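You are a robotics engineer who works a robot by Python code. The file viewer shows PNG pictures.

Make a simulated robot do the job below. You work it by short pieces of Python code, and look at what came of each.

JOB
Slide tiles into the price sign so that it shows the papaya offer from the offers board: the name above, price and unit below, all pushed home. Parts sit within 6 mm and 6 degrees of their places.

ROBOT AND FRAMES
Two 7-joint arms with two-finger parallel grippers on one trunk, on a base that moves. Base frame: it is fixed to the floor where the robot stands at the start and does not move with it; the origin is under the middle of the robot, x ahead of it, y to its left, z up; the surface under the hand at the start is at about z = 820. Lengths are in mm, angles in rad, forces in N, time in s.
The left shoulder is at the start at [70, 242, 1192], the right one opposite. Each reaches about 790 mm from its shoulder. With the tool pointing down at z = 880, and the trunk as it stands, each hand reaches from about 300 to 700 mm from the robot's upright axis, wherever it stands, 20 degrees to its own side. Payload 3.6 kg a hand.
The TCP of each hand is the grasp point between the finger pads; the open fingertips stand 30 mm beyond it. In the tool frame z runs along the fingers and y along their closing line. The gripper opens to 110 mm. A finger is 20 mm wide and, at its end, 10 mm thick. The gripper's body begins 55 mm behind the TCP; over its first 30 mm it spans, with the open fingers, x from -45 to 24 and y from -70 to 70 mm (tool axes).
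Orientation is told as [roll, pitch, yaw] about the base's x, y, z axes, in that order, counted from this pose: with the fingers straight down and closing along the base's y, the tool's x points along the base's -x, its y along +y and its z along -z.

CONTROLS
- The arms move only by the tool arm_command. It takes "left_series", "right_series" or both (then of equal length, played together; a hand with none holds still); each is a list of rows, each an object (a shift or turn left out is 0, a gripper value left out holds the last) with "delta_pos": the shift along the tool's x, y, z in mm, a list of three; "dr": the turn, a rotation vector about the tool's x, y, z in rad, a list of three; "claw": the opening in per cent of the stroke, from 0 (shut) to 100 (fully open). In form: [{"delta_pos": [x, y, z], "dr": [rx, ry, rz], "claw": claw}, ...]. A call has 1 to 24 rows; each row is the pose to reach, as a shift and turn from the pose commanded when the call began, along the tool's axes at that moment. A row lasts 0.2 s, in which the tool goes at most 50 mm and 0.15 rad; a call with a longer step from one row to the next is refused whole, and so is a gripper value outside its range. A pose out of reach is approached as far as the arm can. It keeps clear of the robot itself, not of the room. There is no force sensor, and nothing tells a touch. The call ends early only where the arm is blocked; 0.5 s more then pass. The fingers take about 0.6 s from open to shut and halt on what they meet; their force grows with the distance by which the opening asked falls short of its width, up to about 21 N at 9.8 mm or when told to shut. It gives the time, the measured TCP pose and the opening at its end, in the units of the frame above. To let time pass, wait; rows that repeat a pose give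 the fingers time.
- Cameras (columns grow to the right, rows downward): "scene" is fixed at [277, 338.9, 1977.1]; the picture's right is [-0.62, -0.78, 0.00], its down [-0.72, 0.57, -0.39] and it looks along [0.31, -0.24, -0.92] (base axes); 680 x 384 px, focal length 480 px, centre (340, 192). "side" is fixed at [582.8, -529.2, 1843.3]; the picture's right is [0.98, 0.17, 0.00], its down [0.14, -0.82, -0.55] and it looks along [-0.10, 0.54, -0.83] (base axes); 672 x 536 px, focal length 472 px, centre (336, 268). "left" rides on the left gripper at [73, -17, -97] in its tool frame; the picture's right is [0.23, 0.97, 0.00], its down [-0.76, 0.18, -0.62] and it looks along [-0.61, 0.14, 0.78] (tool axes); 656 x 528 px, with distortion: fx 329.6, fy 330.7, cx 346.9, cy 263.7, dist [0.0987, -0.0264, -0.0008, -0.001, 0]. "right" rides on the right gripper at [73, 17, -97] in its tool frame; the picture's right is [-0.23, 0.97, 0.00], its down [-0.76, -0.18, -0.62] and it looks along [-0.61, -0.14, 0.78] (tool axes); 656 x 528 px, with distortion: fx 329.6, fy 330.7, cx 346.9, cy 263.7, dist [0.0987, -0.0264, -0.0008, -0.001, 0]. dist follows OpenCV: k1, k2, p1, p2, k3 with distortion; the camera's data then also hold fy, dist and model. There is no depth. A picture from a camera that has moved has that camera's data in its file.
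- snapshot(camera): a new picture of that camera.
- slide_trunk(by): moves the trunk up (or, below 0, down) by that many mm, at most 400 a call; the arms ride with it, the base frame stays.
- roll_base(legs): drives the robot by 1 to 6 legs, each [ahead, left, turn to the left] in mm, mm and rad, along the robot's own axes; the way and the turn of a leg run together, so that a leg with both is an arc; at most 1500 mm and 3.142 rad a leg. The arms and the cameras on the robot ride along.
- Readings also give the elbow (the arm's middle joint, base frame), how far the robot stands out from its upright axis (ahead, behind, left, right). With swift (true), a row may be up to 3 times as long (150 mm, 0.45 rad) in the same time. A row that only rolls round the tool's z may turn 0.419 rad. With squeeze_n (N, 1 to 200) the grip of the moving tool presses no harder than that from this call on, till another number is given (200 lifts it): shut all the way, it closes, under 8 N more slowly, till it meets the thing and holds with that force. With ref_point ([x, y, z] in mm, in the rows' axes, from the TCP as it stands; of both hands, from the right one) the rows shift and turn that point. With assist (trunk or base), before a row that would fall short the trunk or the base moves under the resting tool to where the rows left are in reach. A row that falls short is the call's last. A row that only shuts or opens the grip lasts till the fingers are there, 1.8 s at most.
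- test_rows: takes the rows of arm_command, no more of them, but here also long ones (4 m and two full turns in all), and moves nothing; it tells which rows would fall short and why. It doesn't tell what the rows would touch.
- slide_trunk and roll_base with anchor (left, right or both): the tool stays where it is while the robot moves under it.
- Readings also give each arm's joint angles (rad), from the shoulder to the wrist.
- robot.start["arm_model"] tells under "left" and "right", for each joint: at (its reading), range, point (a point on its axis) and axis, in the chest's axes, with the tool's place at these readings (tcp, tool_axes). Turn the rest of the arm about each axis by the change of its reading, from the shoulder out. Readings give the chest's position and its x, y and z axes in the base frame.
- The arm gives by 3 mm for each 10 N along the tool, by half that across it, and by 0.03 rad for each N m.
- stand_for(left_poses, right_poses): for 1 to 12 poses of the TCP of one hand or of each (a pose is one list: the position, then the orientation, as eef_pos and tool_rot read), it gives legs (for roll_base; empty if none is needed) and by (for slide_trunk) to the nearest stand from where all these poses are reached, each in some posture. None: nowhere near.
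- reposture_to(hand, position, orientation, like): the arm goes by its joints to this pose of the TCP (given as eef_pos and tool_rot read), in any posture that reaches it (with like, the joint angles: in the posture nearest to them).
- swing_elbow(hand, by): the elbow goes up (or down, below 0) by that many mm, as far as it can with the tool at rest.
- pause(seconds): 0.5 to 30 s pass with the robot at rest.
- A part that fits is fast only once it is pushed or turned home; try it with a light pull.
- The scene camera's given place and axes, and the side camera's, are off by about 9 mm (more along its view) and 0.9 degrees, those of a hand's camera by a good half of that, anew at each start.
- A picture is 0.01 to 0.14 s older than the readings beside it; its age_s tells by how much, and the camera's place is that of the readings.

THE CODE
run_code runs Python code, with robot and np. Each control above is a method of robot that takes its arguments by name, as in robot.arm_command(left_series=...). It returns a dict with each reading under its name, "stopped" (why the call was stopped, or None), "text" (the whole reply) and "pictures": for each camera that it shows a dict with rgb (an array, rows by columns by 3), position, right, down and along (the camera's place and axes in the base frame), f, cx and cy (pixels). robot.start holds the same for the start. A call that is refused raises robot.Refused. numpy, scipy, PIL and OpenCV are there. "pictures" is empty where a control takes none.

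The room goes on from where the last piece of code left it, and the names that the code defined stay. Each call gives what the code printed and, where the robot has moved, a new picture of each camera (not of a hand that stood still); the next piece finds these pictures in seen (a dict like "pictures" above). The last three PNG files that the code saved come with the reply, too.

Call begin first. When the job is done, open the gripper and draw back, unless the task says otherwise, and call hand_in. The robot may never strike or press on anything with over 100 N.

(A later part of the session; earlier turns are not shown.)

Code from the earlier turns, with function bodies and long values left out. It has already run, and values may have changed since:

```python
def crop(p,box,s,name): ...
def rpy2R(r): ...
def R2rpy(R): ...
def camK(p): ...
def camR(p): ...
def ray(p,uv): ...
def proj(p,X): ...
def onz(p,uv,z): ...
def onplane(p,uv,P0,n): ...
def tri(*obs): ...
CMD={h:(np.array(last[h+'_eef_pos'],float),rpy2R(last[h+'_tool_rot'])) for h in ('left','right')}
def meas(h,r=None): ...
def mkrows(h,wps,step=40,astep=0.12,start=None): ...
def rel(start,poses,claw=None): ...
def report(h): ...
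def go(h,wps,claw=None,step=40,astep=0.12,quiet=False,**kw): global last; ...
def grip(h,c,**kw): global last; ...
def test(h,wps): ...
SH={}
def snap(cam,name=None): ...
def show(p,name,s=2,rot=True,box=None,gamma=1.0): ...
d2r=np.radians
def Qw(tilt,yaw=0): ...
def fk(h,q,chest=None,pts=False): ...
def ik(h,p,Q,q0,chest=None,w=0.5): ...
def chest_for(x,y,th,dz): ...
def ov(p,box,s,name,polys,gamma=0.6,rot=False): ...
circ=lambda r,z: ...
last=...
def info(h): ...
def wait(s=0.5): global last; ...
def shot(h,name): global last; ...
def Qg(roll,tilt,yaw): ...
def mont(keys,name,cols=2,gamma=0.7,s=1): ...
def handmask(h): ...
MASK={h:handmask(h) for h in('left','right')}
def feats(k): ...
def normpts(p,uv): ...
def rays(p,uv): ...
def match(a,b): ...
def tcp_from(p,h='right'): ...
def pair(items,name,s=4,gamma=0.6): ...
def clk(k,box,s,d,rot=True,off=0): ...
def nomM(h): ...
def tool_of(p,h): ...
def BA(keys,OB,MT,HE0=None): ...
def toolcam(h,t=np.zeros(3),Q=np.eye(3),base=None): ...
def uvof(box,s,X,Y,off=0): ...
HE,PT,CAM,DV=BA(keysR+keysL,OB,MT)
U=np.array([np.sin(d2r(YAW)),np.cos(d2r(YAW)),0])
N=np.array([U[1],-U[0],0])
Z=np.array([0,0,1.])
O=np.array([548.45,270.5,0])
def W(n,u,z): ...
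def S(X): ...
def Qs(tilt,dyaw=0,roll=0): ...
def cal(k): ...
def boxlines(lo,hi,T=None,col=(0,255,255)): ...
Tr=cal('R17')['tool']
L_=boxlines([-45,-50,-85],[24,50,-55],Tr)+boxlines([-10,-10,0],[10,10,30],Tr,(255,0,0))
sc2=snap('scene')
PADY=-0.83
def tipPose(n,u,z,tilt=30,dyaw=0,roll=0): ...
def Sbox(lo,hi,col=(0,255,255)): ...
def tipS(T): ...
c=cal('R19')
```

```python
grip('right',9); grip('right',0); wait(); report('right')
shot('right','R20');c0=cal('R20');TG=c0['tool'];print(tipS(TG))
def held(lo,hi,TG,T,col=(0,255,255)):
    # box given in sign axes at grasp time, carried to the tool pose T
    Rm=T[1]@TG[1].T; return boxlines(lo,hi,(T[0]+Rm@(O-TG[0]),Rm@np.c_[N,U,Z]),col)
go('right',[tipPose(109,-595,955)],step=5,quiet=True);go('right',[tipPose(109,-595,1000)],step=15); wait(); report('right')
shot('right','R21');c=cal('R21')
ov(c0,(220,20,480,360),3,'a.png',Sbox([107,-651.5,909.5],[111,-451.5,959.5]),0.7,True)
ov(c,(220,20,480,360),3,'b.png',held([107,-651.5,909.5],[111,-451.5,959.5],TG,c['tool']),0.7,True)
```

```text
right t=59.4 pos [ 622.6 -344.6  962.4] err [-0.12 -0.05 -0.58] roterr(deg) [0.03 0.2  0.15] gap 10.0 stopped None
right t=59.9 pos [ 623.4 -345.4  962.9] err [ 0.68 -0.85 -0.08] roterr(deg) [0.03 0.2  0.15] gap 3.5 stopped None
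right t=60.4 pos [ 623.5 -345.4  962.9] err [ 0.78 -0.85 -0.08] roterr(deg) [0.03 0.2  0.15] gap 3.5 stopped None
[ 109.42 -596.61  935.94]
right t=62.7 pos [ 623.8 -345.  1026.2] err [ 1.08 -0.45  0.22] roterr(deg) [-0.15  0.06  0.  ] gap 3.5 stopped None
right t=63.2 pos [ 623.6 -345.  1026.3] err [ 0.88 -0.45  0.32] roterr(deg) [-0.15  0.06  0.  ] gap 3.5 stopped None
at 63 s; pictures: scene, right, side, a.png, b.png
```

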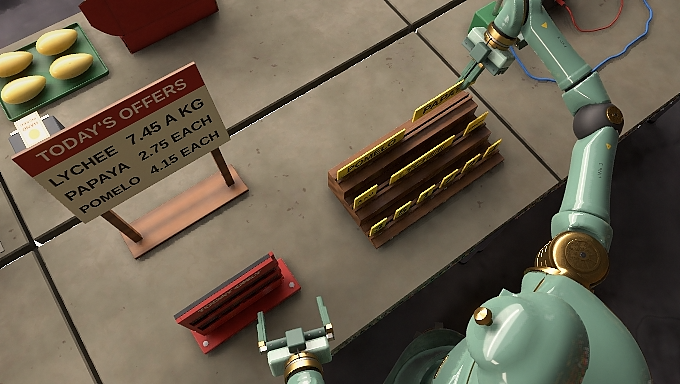

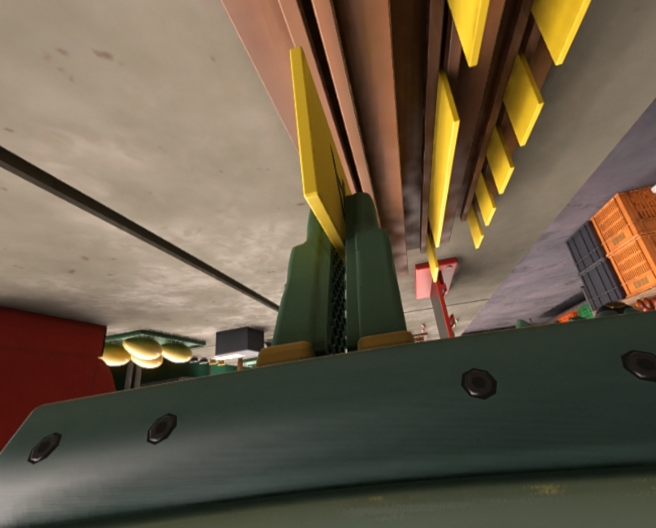

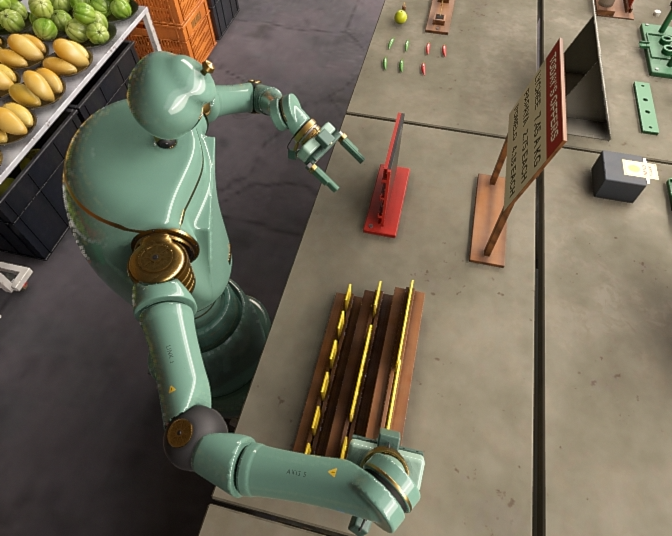

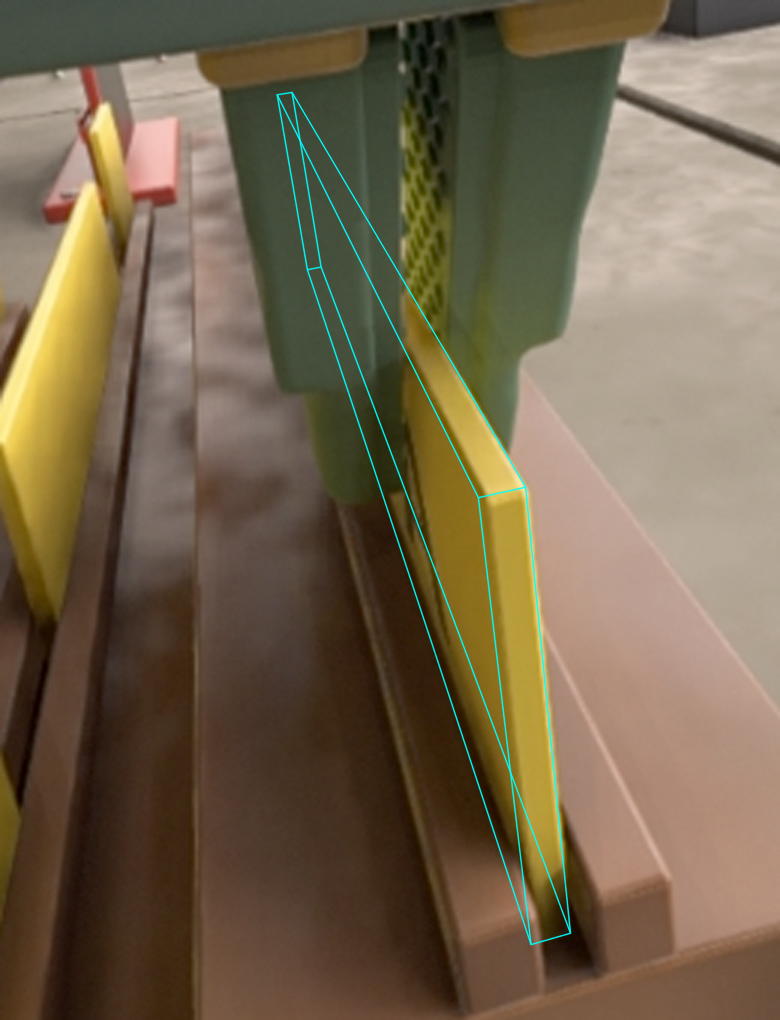

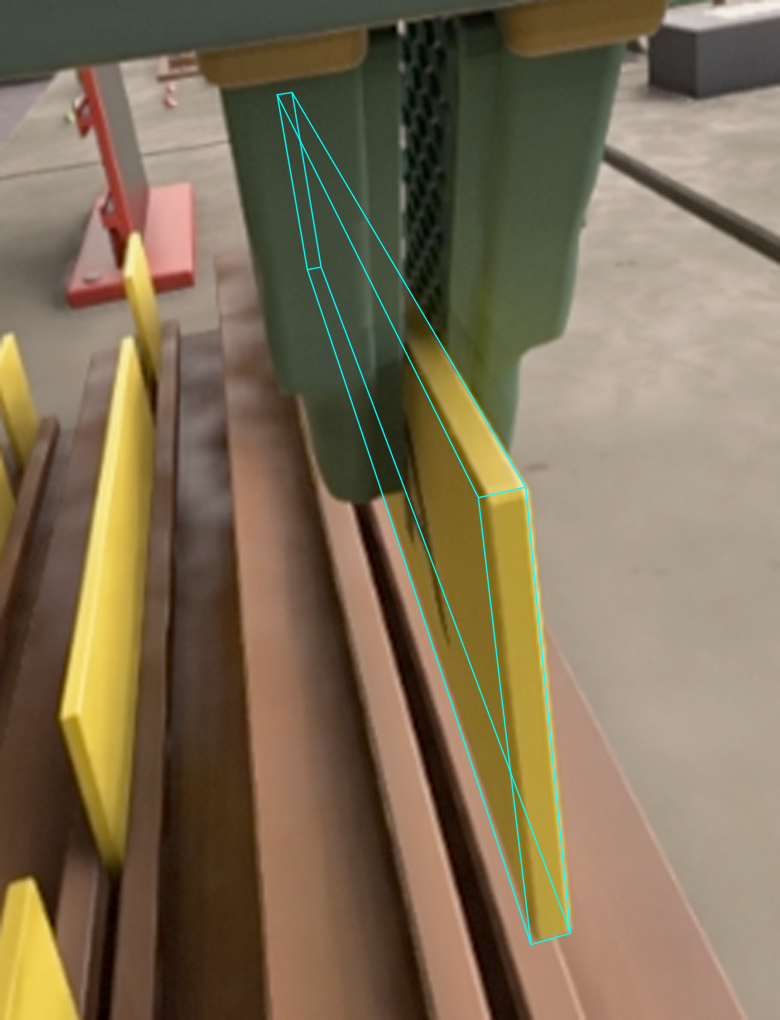

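```python
go('right',[tipPose(109,-595,1025),tipPose(0,-200,1025),tipPose(0,-160,978)],step=25); wait(1.0); report('right'); info('right')
shot('right','R22');shot('left','L6')
def signlines(col=(0,255,0)):
    L=[]
    def pl(*pts): L.append((np.array([W(*q) for q in pts]),col))
    pl((-6.6,0,886.1),(-6.6,0,869.7),(4.4,0,869.7),(4.4,0,878),(-4.4,0,878))
    pl((-6.6,0,956.8),(-6.6,0,935.3));pl((-4.4,0,949),(4.4,0,949),(4.4,0,943.3),(-4.4,0,943.3))
    pl((-6.6,0,996.4),(-6.6,0,1012.7));pl((-4.4,0,1004.2),(4.4,0,1004.2))
    pl((4.6,0,869),(4.6,0,835.5),(11.5,0,835.5),(11.5,0,900),(11.5,0,1000))
    for n in('D1','D2','PB','dot','W1','W2','W3','W4','lime'):L.append((PT[n][None],col))
    return L
PAP=([107,-651.5,909.5],[111,-451.5,959.5])
c=cal('R22');l=cal('L6');print(tipS(c['tool']))
ov(c,(270,30,470,300),4.5,'a.png',signlines()+held(*PAP,TG,c['tool']),0.6,True)
ov(l,(170,20,450,290),4.5,'b.png',signlines()+held(*PAP,TG,c['tool']),0.6,True)
```

```text
right t=67.9 pos [ 538.2   95.6 1003.7] err [ 0.26 -0.21 -0.28] roterr(deg) [-0.15  0.06  0.  ] gap 3.5 stopped None
right t=68.9 pos [ 538.4   95.5 1004. ] err [ 0.46 -0.31  0.02] roterr(deg) [-0.15  0.06  0.  ] gap 3.5 stopped None
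  q [ 1.66  0.81 -1.22  1.97 -1.98  1.58  2.58] elbow [464.9, -266.5, 1092.8]
[  -0.5  -161.15  977.95]
at 69 s; pictures: scene, right, side, a.png, b.png
```

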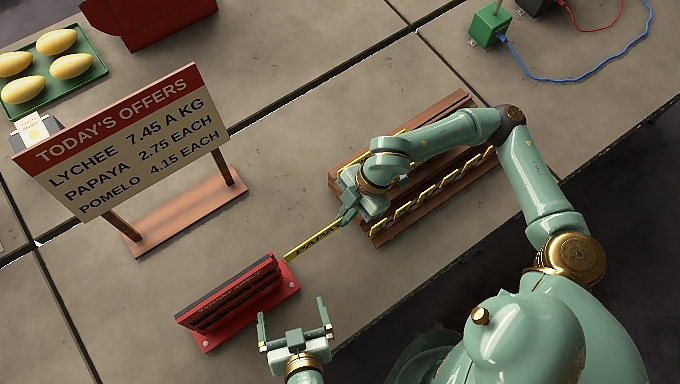

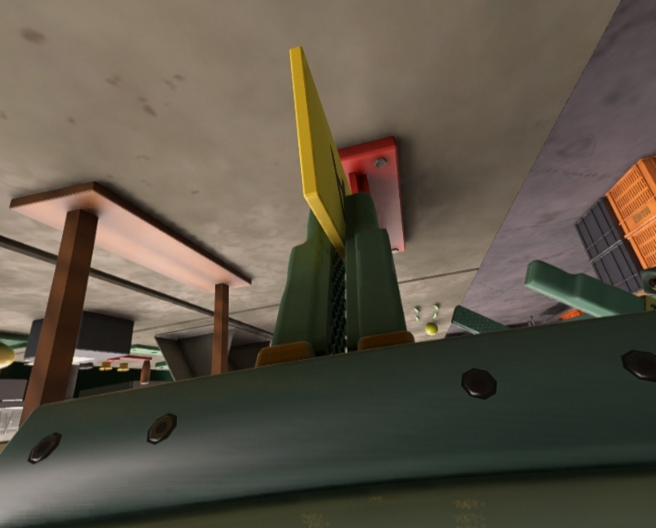

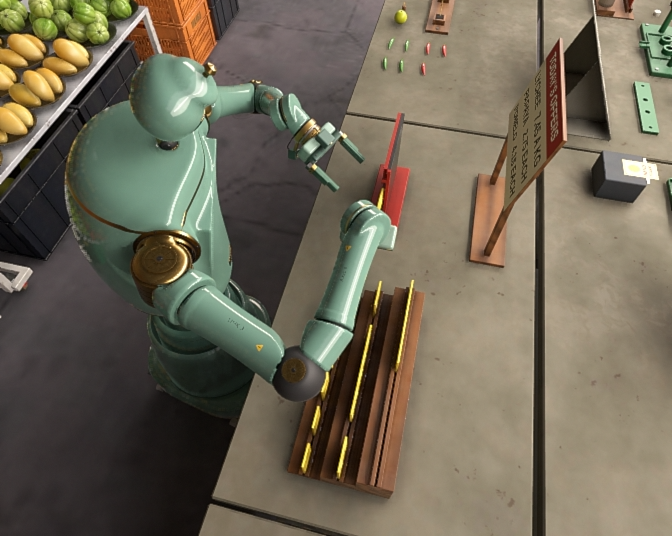

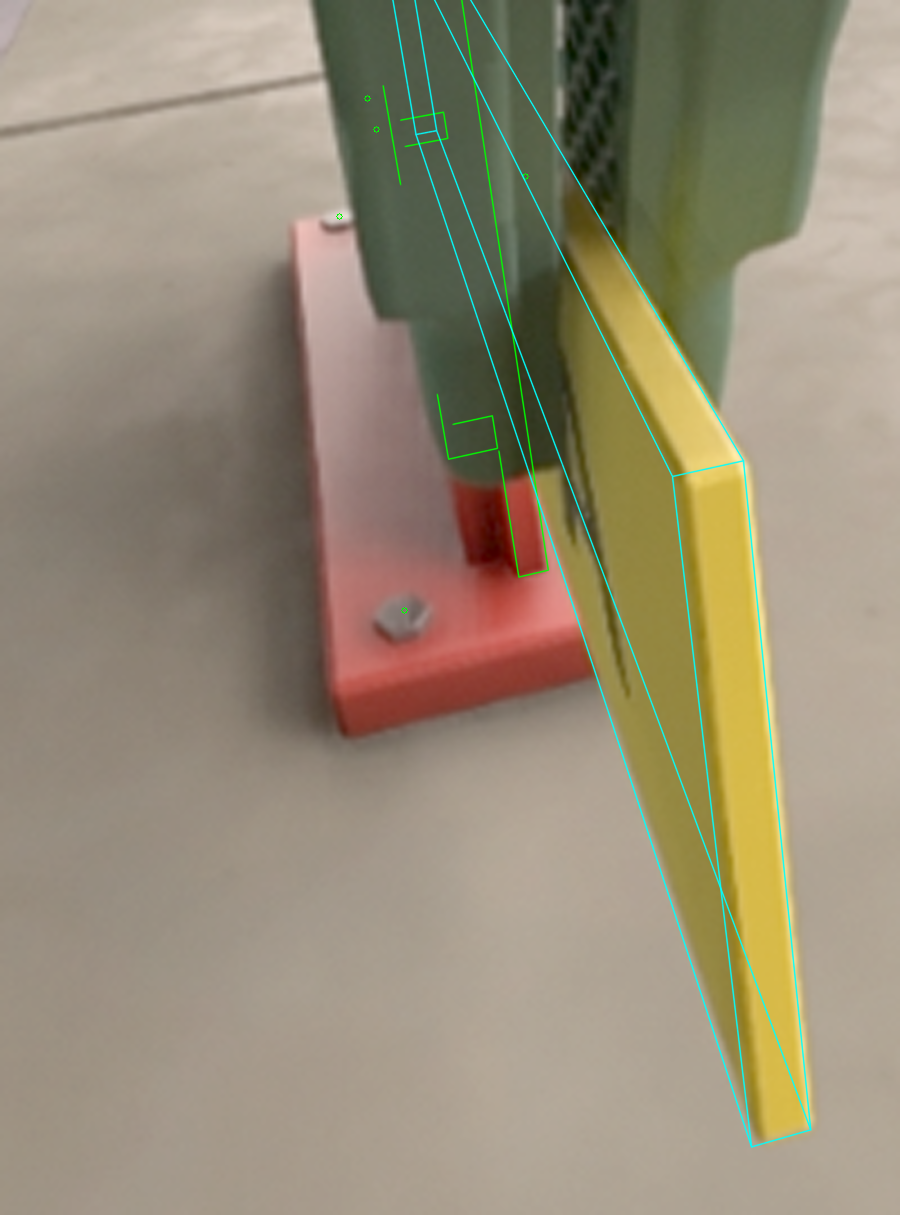

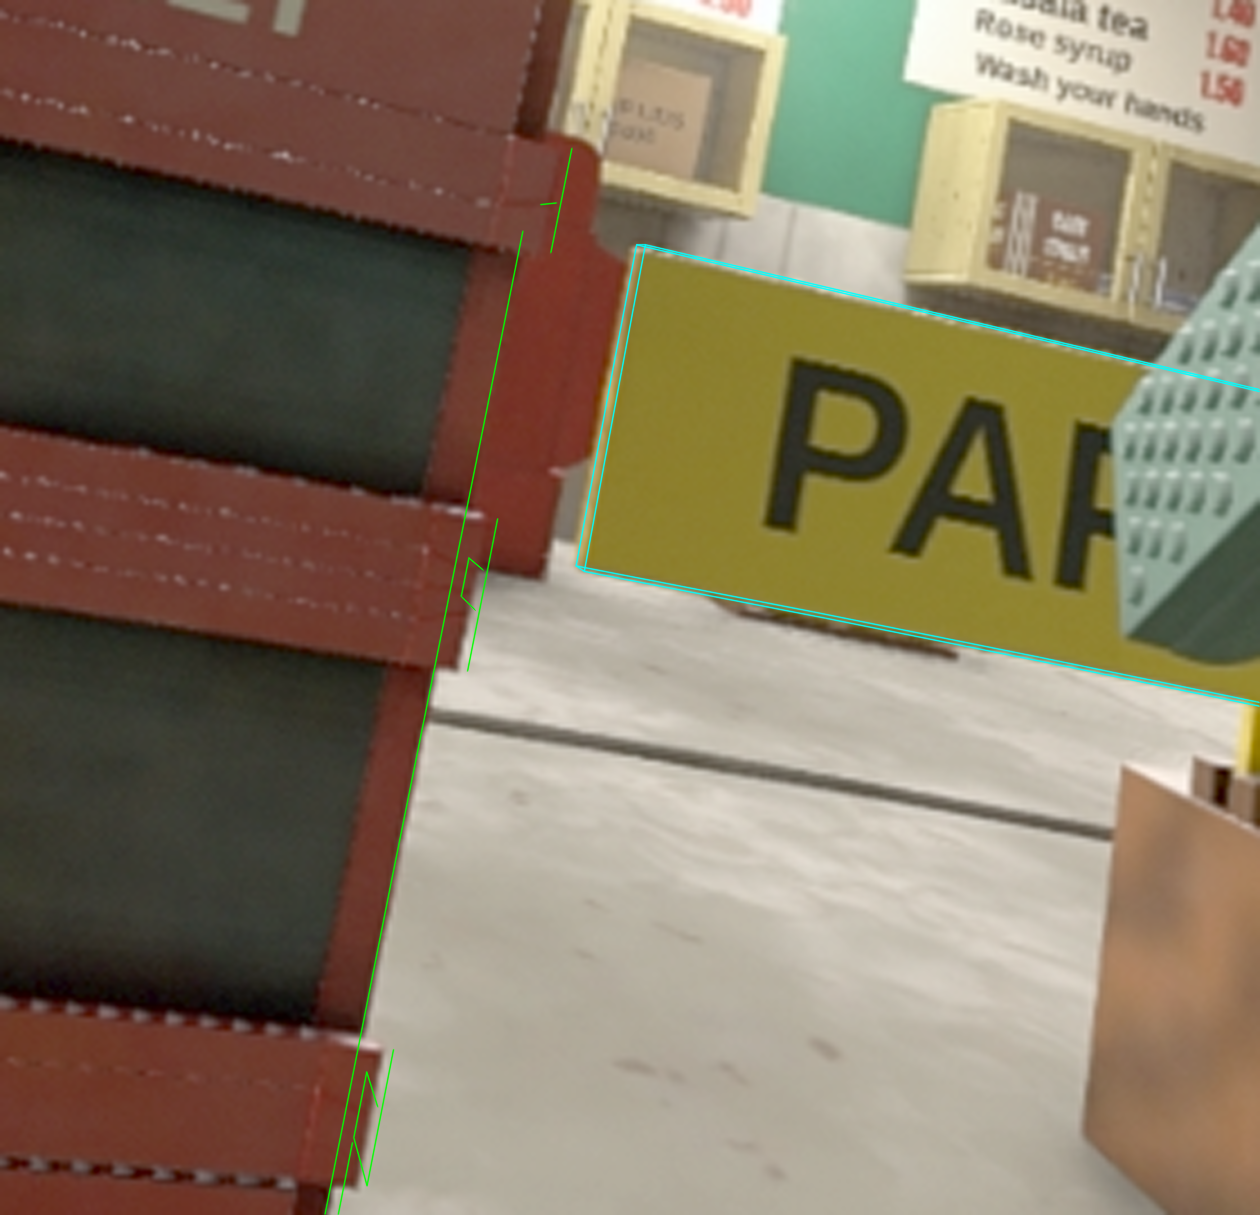

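```python
go('right',[tipPose(-0.2,-130,978)],step=3); wait(); report('right')
shot('right','R23');shot('left','L7')
c=cal('R23');l=cal('L7');print(tipS(c['tool']))
ov(c,(270,30,470,300),3.5,'a.png',signlines()+held(*PAP,TG,c['tool']),0.6,True)
ov(l,(170,20,450,290),4,'b.png',signlines()+held(*PAP,TG,c['tool']),0.6,True)
```

```text
right t=71.4 pos [ 541.1  125.  1005. ] err [ 1.7  -0.78  1.02] roterr(deg) [-0.15  0.06  0.  ] gap 3.5 stopped None
right t=71.9 pos [ 541.1  124.8 1005. ] err [ 1.7  -0.98  1.02] roterr(deg) [-0.15  0.06  0.  ] gap 3.5 stopped None
[  -0.03 -131.58  978.71]
at 72 s; pictures: scene, right, side, a.png, b.png
```

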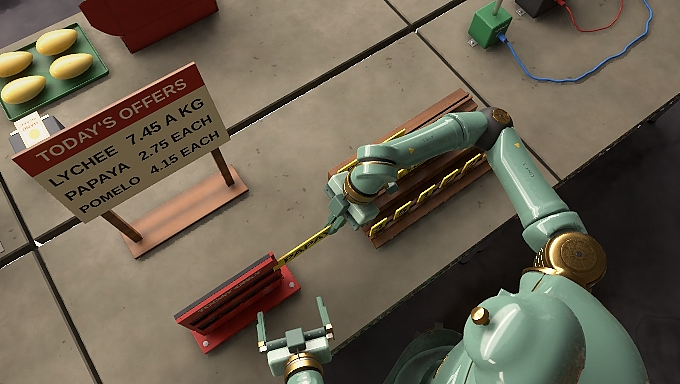

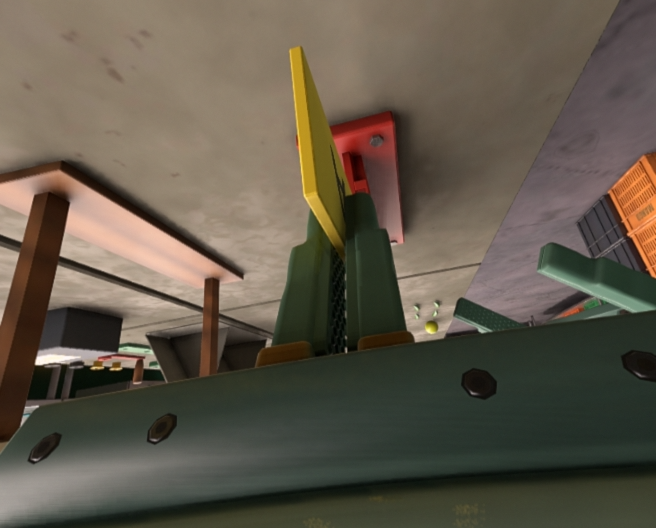

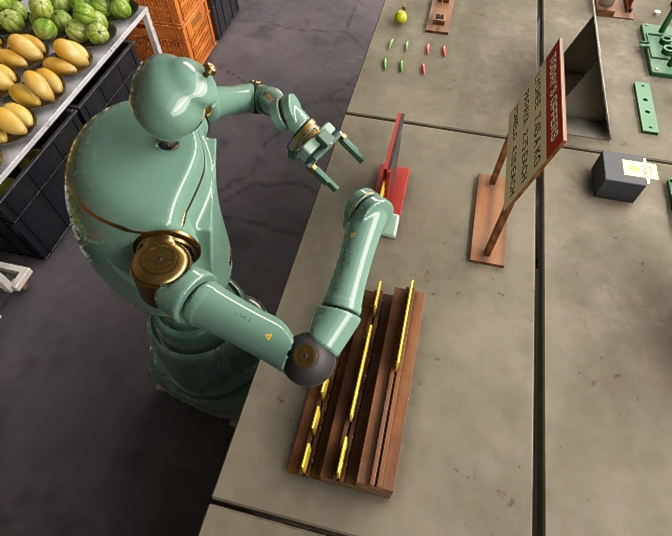

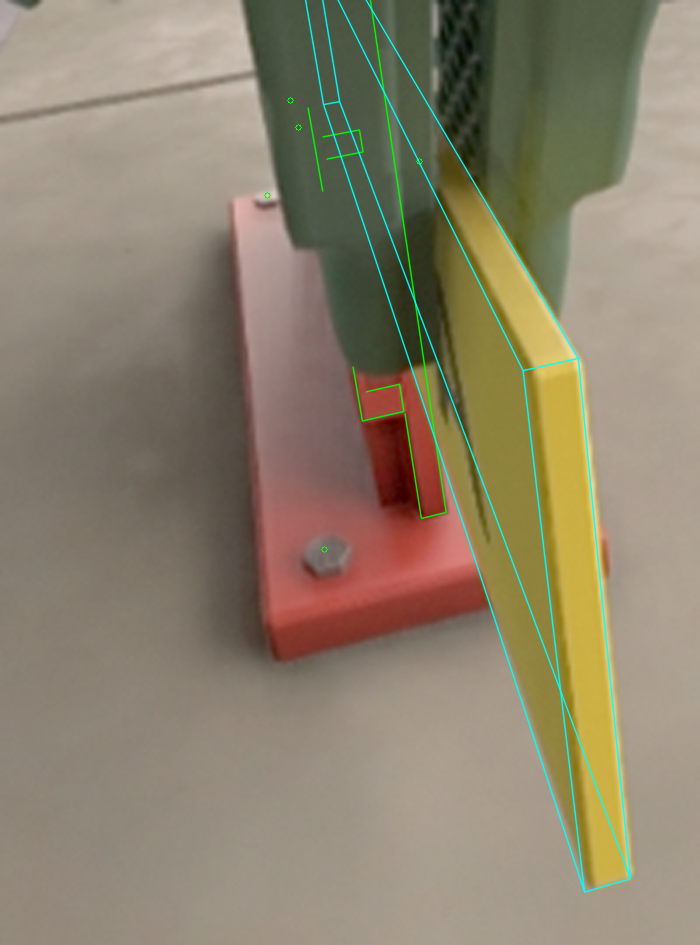

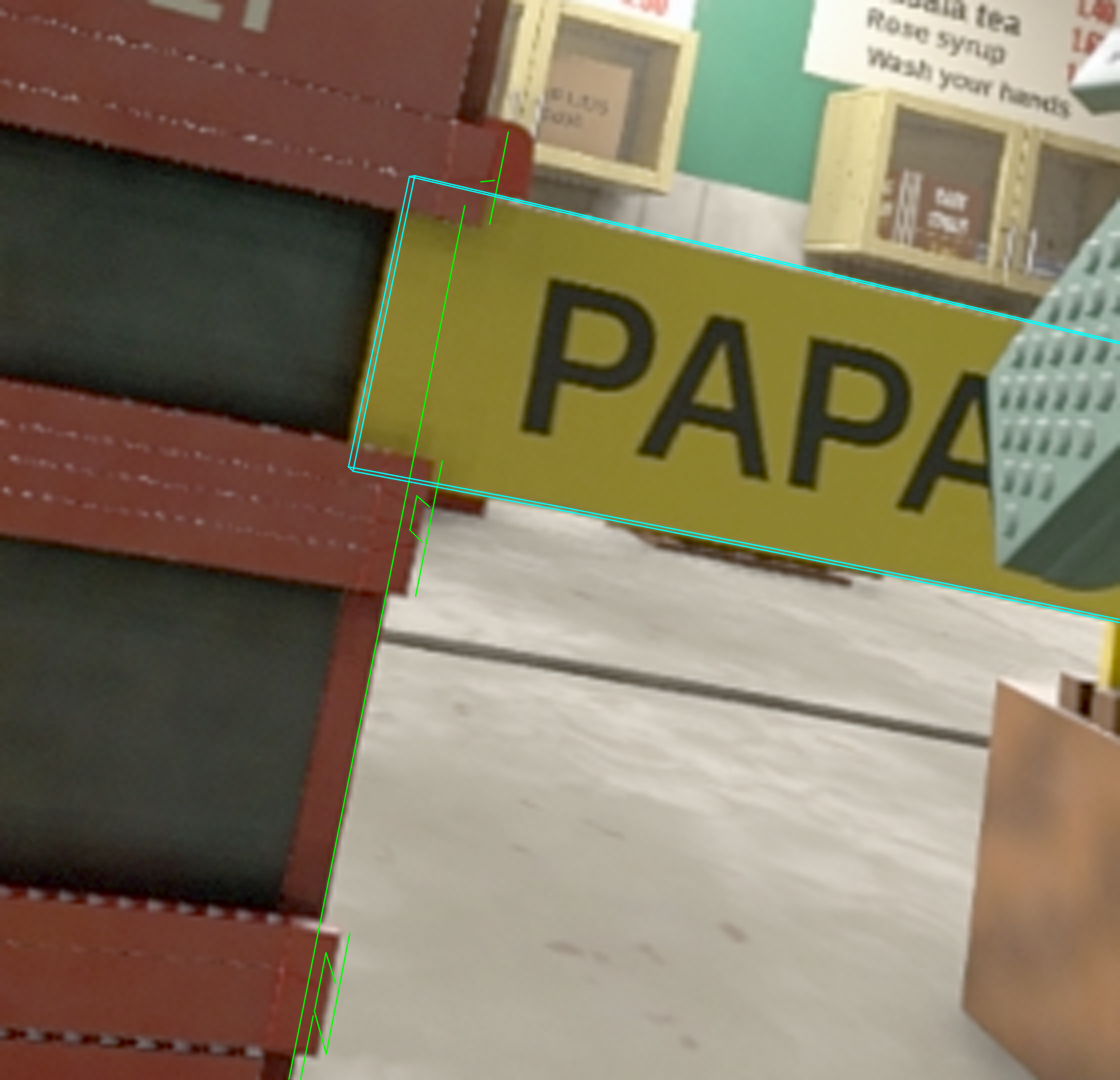

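```python
def trk(k,box=(280,30,330,220)):
    a=np.asarray(SH[k]['rgb']).astype(float);m=((a[...,0]-a[...,2])>70)&((a[...,1]-a[...,2])>55)
    m=m[box[1]:box[3],box[0]:box[2]];ys,xs=np.nonzero(m);return round(xs.mean(),1),round(ys.mean(),1),ys.min()
go('right',[tipPose(-0.2,-75,977.9)],step=5); shot('right','R24');print(trk('R23'),trk('R24'))
e=S(meas('right')[0])-S(CMD['right'][0])
if abs(e[1])<3 and abs(trk('R24')[2]-trk('R23')[2])<4:
    go('right',[tipPose(-0.2,-16,977.9)],step=5); wait(); report('right')
shot('right','R25');shot('left','L8');print(trk('R25'))
c=cal('R25');l=cal('L8');print(tipS(c['tool']))
ov(l,(170,20,600,330),3,'b.png',signlines()+held(*PAP,TG,c['tool']),0.6,True)
```

```text
right t=75.3 pos [ 542.8  181.5 1004.4] err [0.36 0.81 0.52] roterr(deg) [-0.15 -0.04 -0.17] gap 3.5 stopped None
(np.float64(30.5), np.float64(107.0), np.int64(16)) (np.float64(27.3), np.float64(102.3), np.int64(16))
right t=78.1 pos [ 545.6  239.6 1004.4] err [-0.11 -0.    0.52] roterr(deg) [-0.15  0.06  0.  ] gap 3.5 stopped None
right t=78.6 pos [ 545.7  239.4 1004.5] err [-0.01 -0.2   0.62] roterr(deg) [-0.15  0.06  0.  ] gap 3.5 stopped None
(np.float64(29.7), np.float64(104.0), np.int64(16))
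[ -0.5  -16.34 978.47]
at 79 s; pictures: scene, right, side, b.png
```

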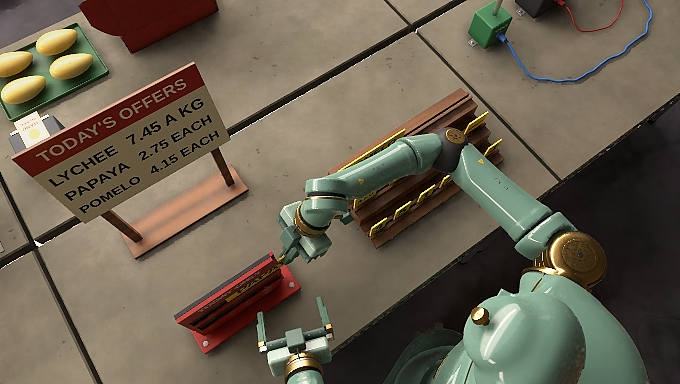

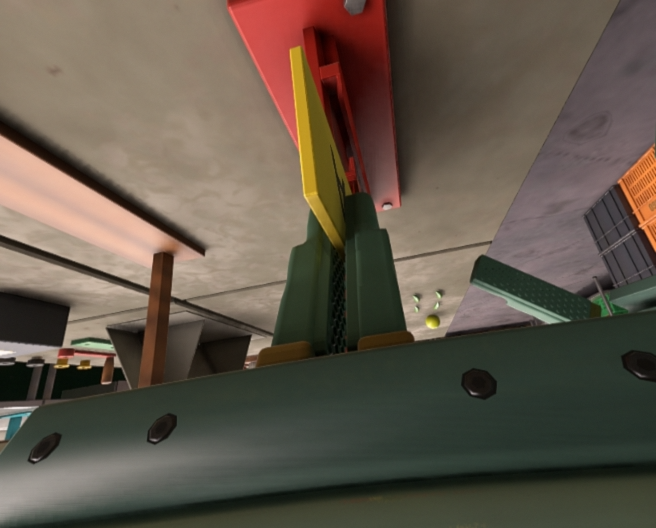

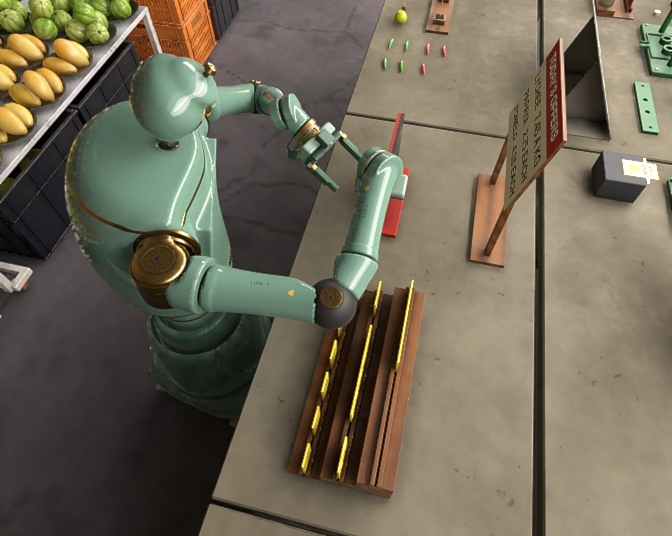

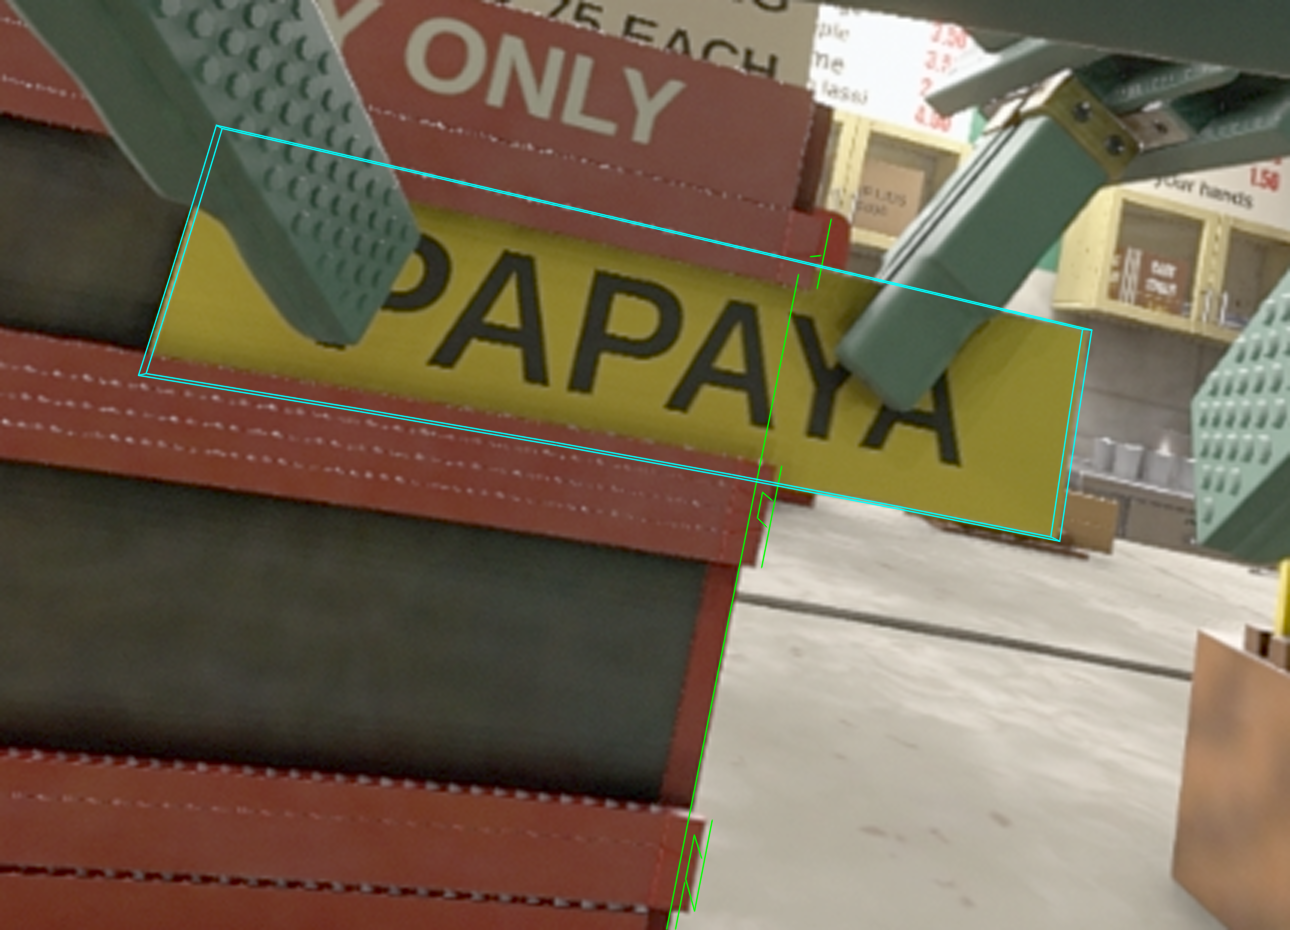

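```python
grip('right',18.2)
def pushPose(nface,u,z,tilt=38,gap=20):
    # leading corner of the front finger's pad at (nface,u,z)
    return tipPose(nface+gap/2,u-10*np.cos(d2r(tilt)),z-10*np.sin(d2r(tilt)),tilt)
go('right',[tipPose(0,-95,980)],step=15,quiet=True)
go('right',[pushPose(4,-82,973)],step=10); wait(); report('right'); info('right')
shot('right','R26');shot('left','L9')
c=cal('R26');l=cal('L9');print(tipS(c['tool']))
def fingers(T,gap,col=(255,0,0)):
    return boxlines([-10,PADY+gap/2,10],[10,PADY+gap/2+10,30],T,col)+boxlines([-10,PADY-gap/2-10,10],[10,PADY-gap/2,30],T,col)
ov(c,(260,60,460,330),4,'a.png',signlines()+Sbox([-2,-71,951],[2,129,1001]),0.6,True)
ov(l,(120,20,550,330),3,'b.png',Sbox([-2,-71,951],[2,129,1001])+fingers(c['tool'],20),0.6,True)
```

```text
right t=79.2 pos [ 546.2  239.2 1003.4] err [ 0.49 -0.4  -0.48] roterr(deg) [-0.15  0.06  0.  ] gap 20.2 stopped None
right t=81.9 pos [554.8 161.1 991.8] err [-0.81 -0.49  1.32] roterr(deg) [-0.01  0.09 -0.3 ] gap 20.2 stopped None
right t=82.4 pos [554.6 161.  992.1] err [-1.01 -0.59  1.62] roterr(deg) [-0.01  0.09 -0.3 ] gap 20.2 stopped None
  q [ 1.56  0.65 -1.19  1.84 -2.02  1.41  2.64] elbow [475.7, -224.6, 1067.8]
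[ 13.32 -90.63 967.93]
at 82 s; pictures: scene, right, side, a.png, b.png
```

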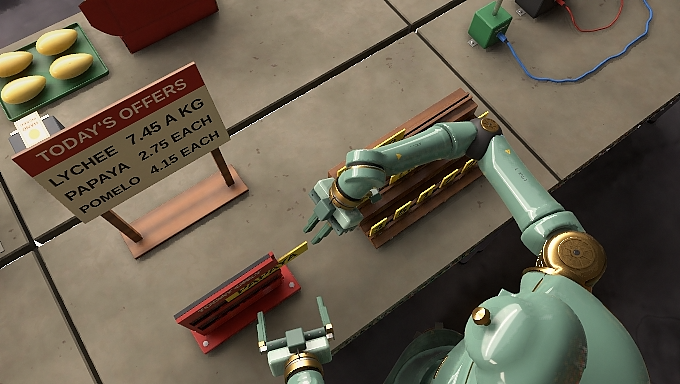

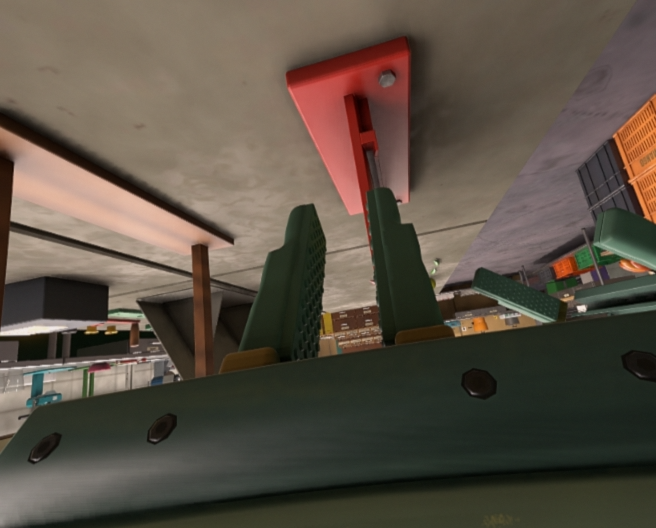

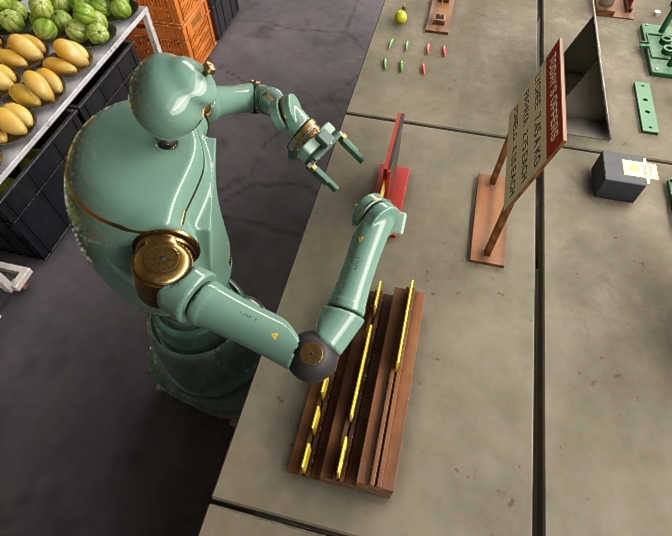

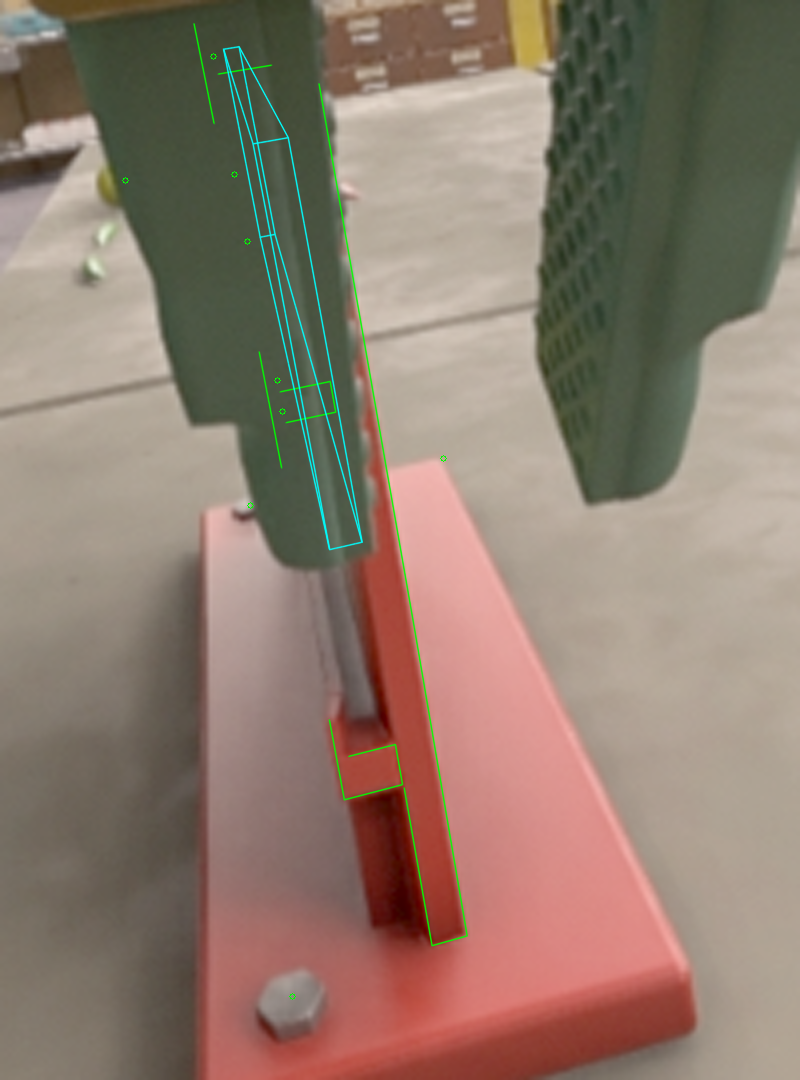

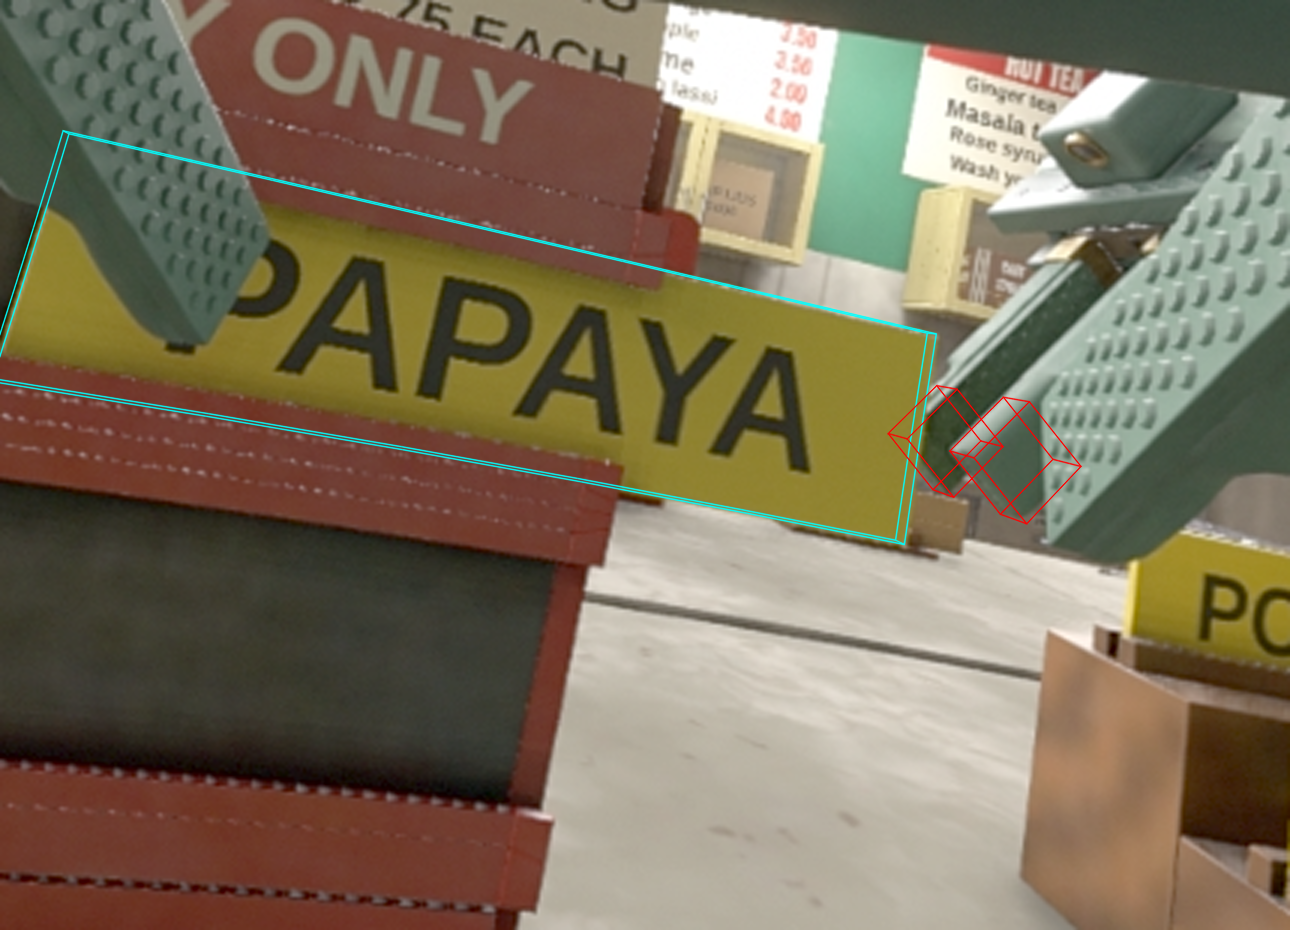

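```python
go('right',[pushPose(4,-4,972)],step=5); wait(); report('right'); info('right')
shot('right','R27');shot('left','L10')
c=cal('R27');l=cal('L10');print(tipS(c['tool']))
ov(c,(260,0,460,330),3.5,'a.png',signlines(),0.6,True)
ov(l,(220,100,656,330),3,'b.png',Sbox([-2,-4,951],[2,196,1001])+fingers(c['tool'],20),0.6,True)
```

```text
right t=85.8 pos [560.2 239.2 990.1] err [ 0.28 -0.27  0.62] roterr(deg) [-0.23  0.29 -0.16] gap 20.2 stopped None
right t=86.3 pos [560.1 239.1 990.2] err [ 0.18 -0.37  0.72] roterr(deg) [-0.06  0.09 -0.36] gap 20.2 stopped None
  q [ 1.59  0.41 -1.23  1.63 -2.09  1.4   2.68] elbow [490.0, -151.1, 1067.0]
[ 13.73 -12.62 965.56]
at 86 s; pictures: scene, right, side, a.png, b.png
```

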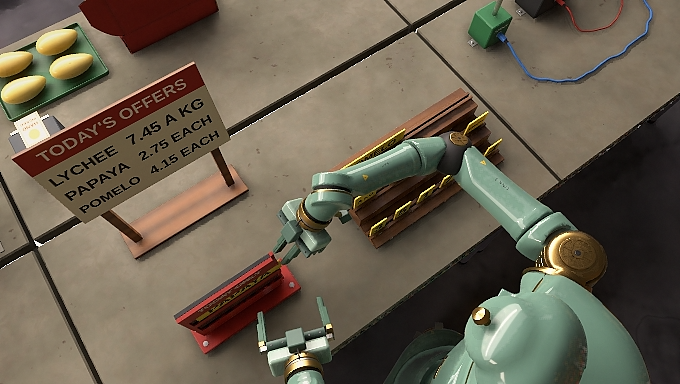

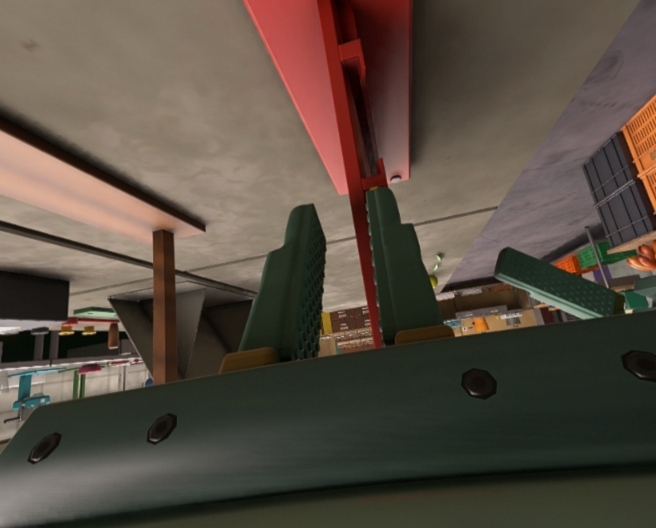

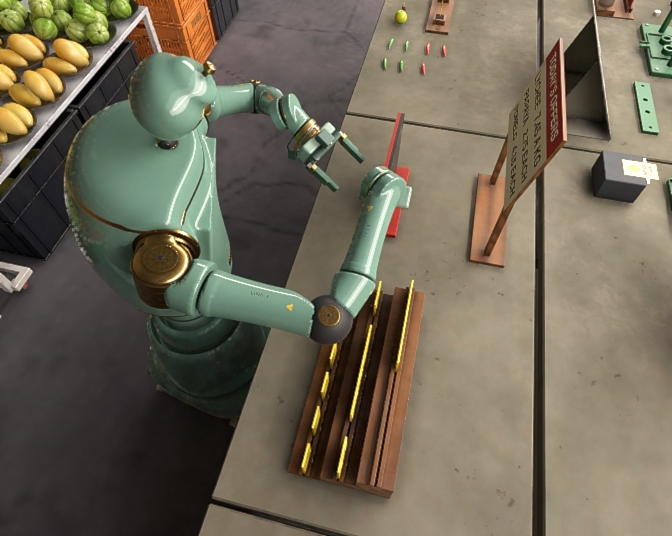

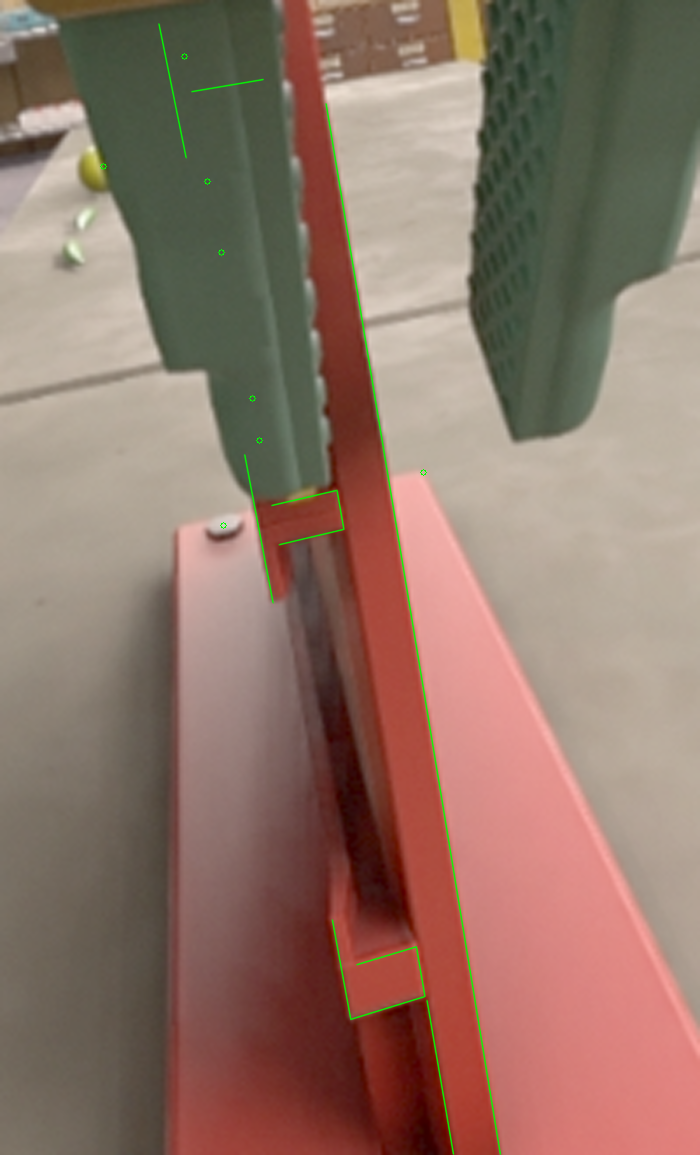

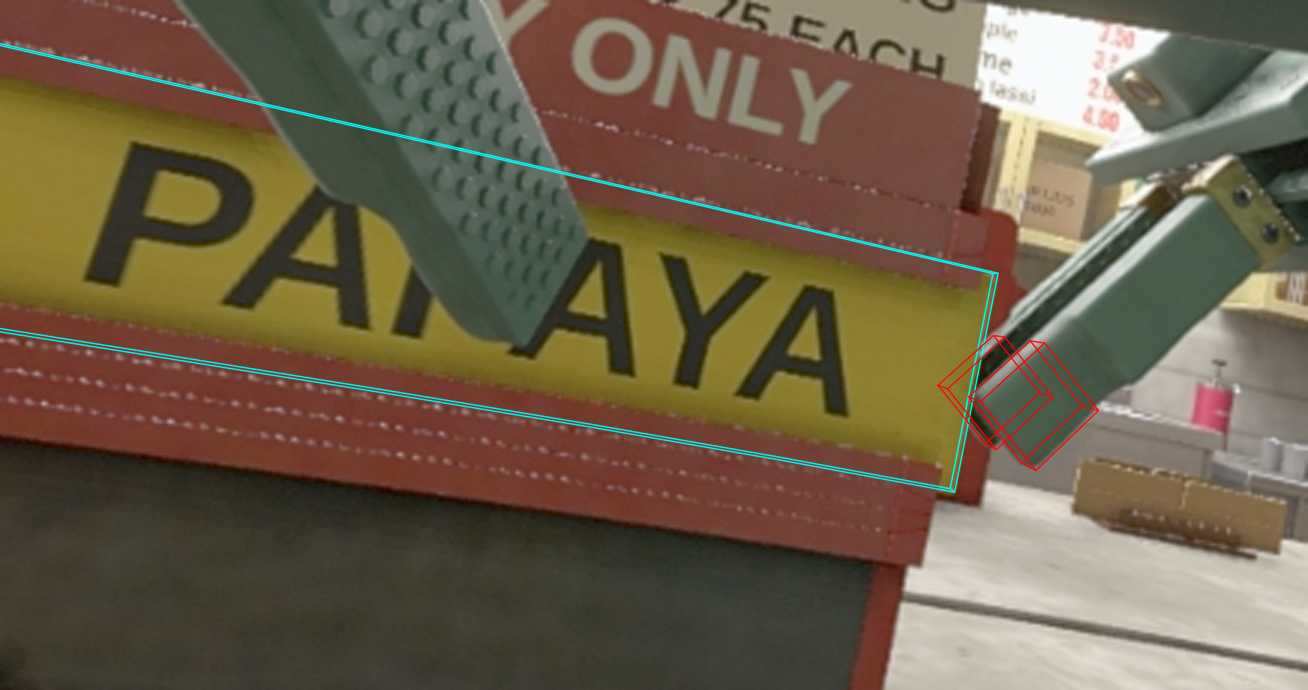

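```python
def visible(h,t,Q,pts):
    c=toolcam(h,np.array(t,float),Q);uv=np.round(proj(c,pts)).astype(int)
    ok=(uv[:,0]>8)&(uv[:,0]<648)&(uv[:,1]>8)&(uv[:,1]<520)
    return np.array([o and MASK[h][v,u]>0 for o,(u,v) in zip(ok,uv)]),c
pts=np.array([W(-3,u,z) for u in (-5,10,200,212) for z in (885,910,935,957,975,996)])
q0=np.array(last['left_joint angles']);best=[]
for x in (430,450,470):
  for y in (340,360,380,400):
    for z in (990,1010,1030,1050):
      for pit in (45,55,65,75):
        for yw in (-20,-10,0):
            Q=rpy2R([0,-d2r(pit),d2r(yw)]);v,c=visible('left',[x,y,z],Q,pts)
            if v.all():
                wr=np.array([x,y,z])-188*Q[:,2]
                best.append((np.linalg.norm(c['position']-W(0,100,940)),x,y,z,pit,yw,np.linalg.norm(wr-[46,330,1113])))
best=[b for b in sorted(best) if b[-1]>255];print(len(best));print(np.array(best[:10]))
```

```text
14
[[ 212.99  470.    360.   1010.     45.    -20.    309.9 ]
 [ 222.05  470.    360.   1030.     45.    -20.    312.47]
 [ 225.29  470.    340.   1030.     45.    -10.    299.14]
 [ 239.66  450.    360.   1030.     45.    -20.    293.39]
 [ 249.36  450.    360.   1050.     45.    -20.    297.44]
 [ 249.56  430.    340.   1010.     45.    -20.    266.64]
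 [ 251.24  450.    380.   1050.     45.    -20.    303.14]
 [ 252.44  450.    340.   1050.     45.    -10.    283.83]
 [ 253.3   430.    380.   1030.     55.    -20.    261.56]
 [ 257.34  430.    340.   1030.     45.    -20.    269.62]]
at 86 s; pictures: none, as the robot has not moved
```

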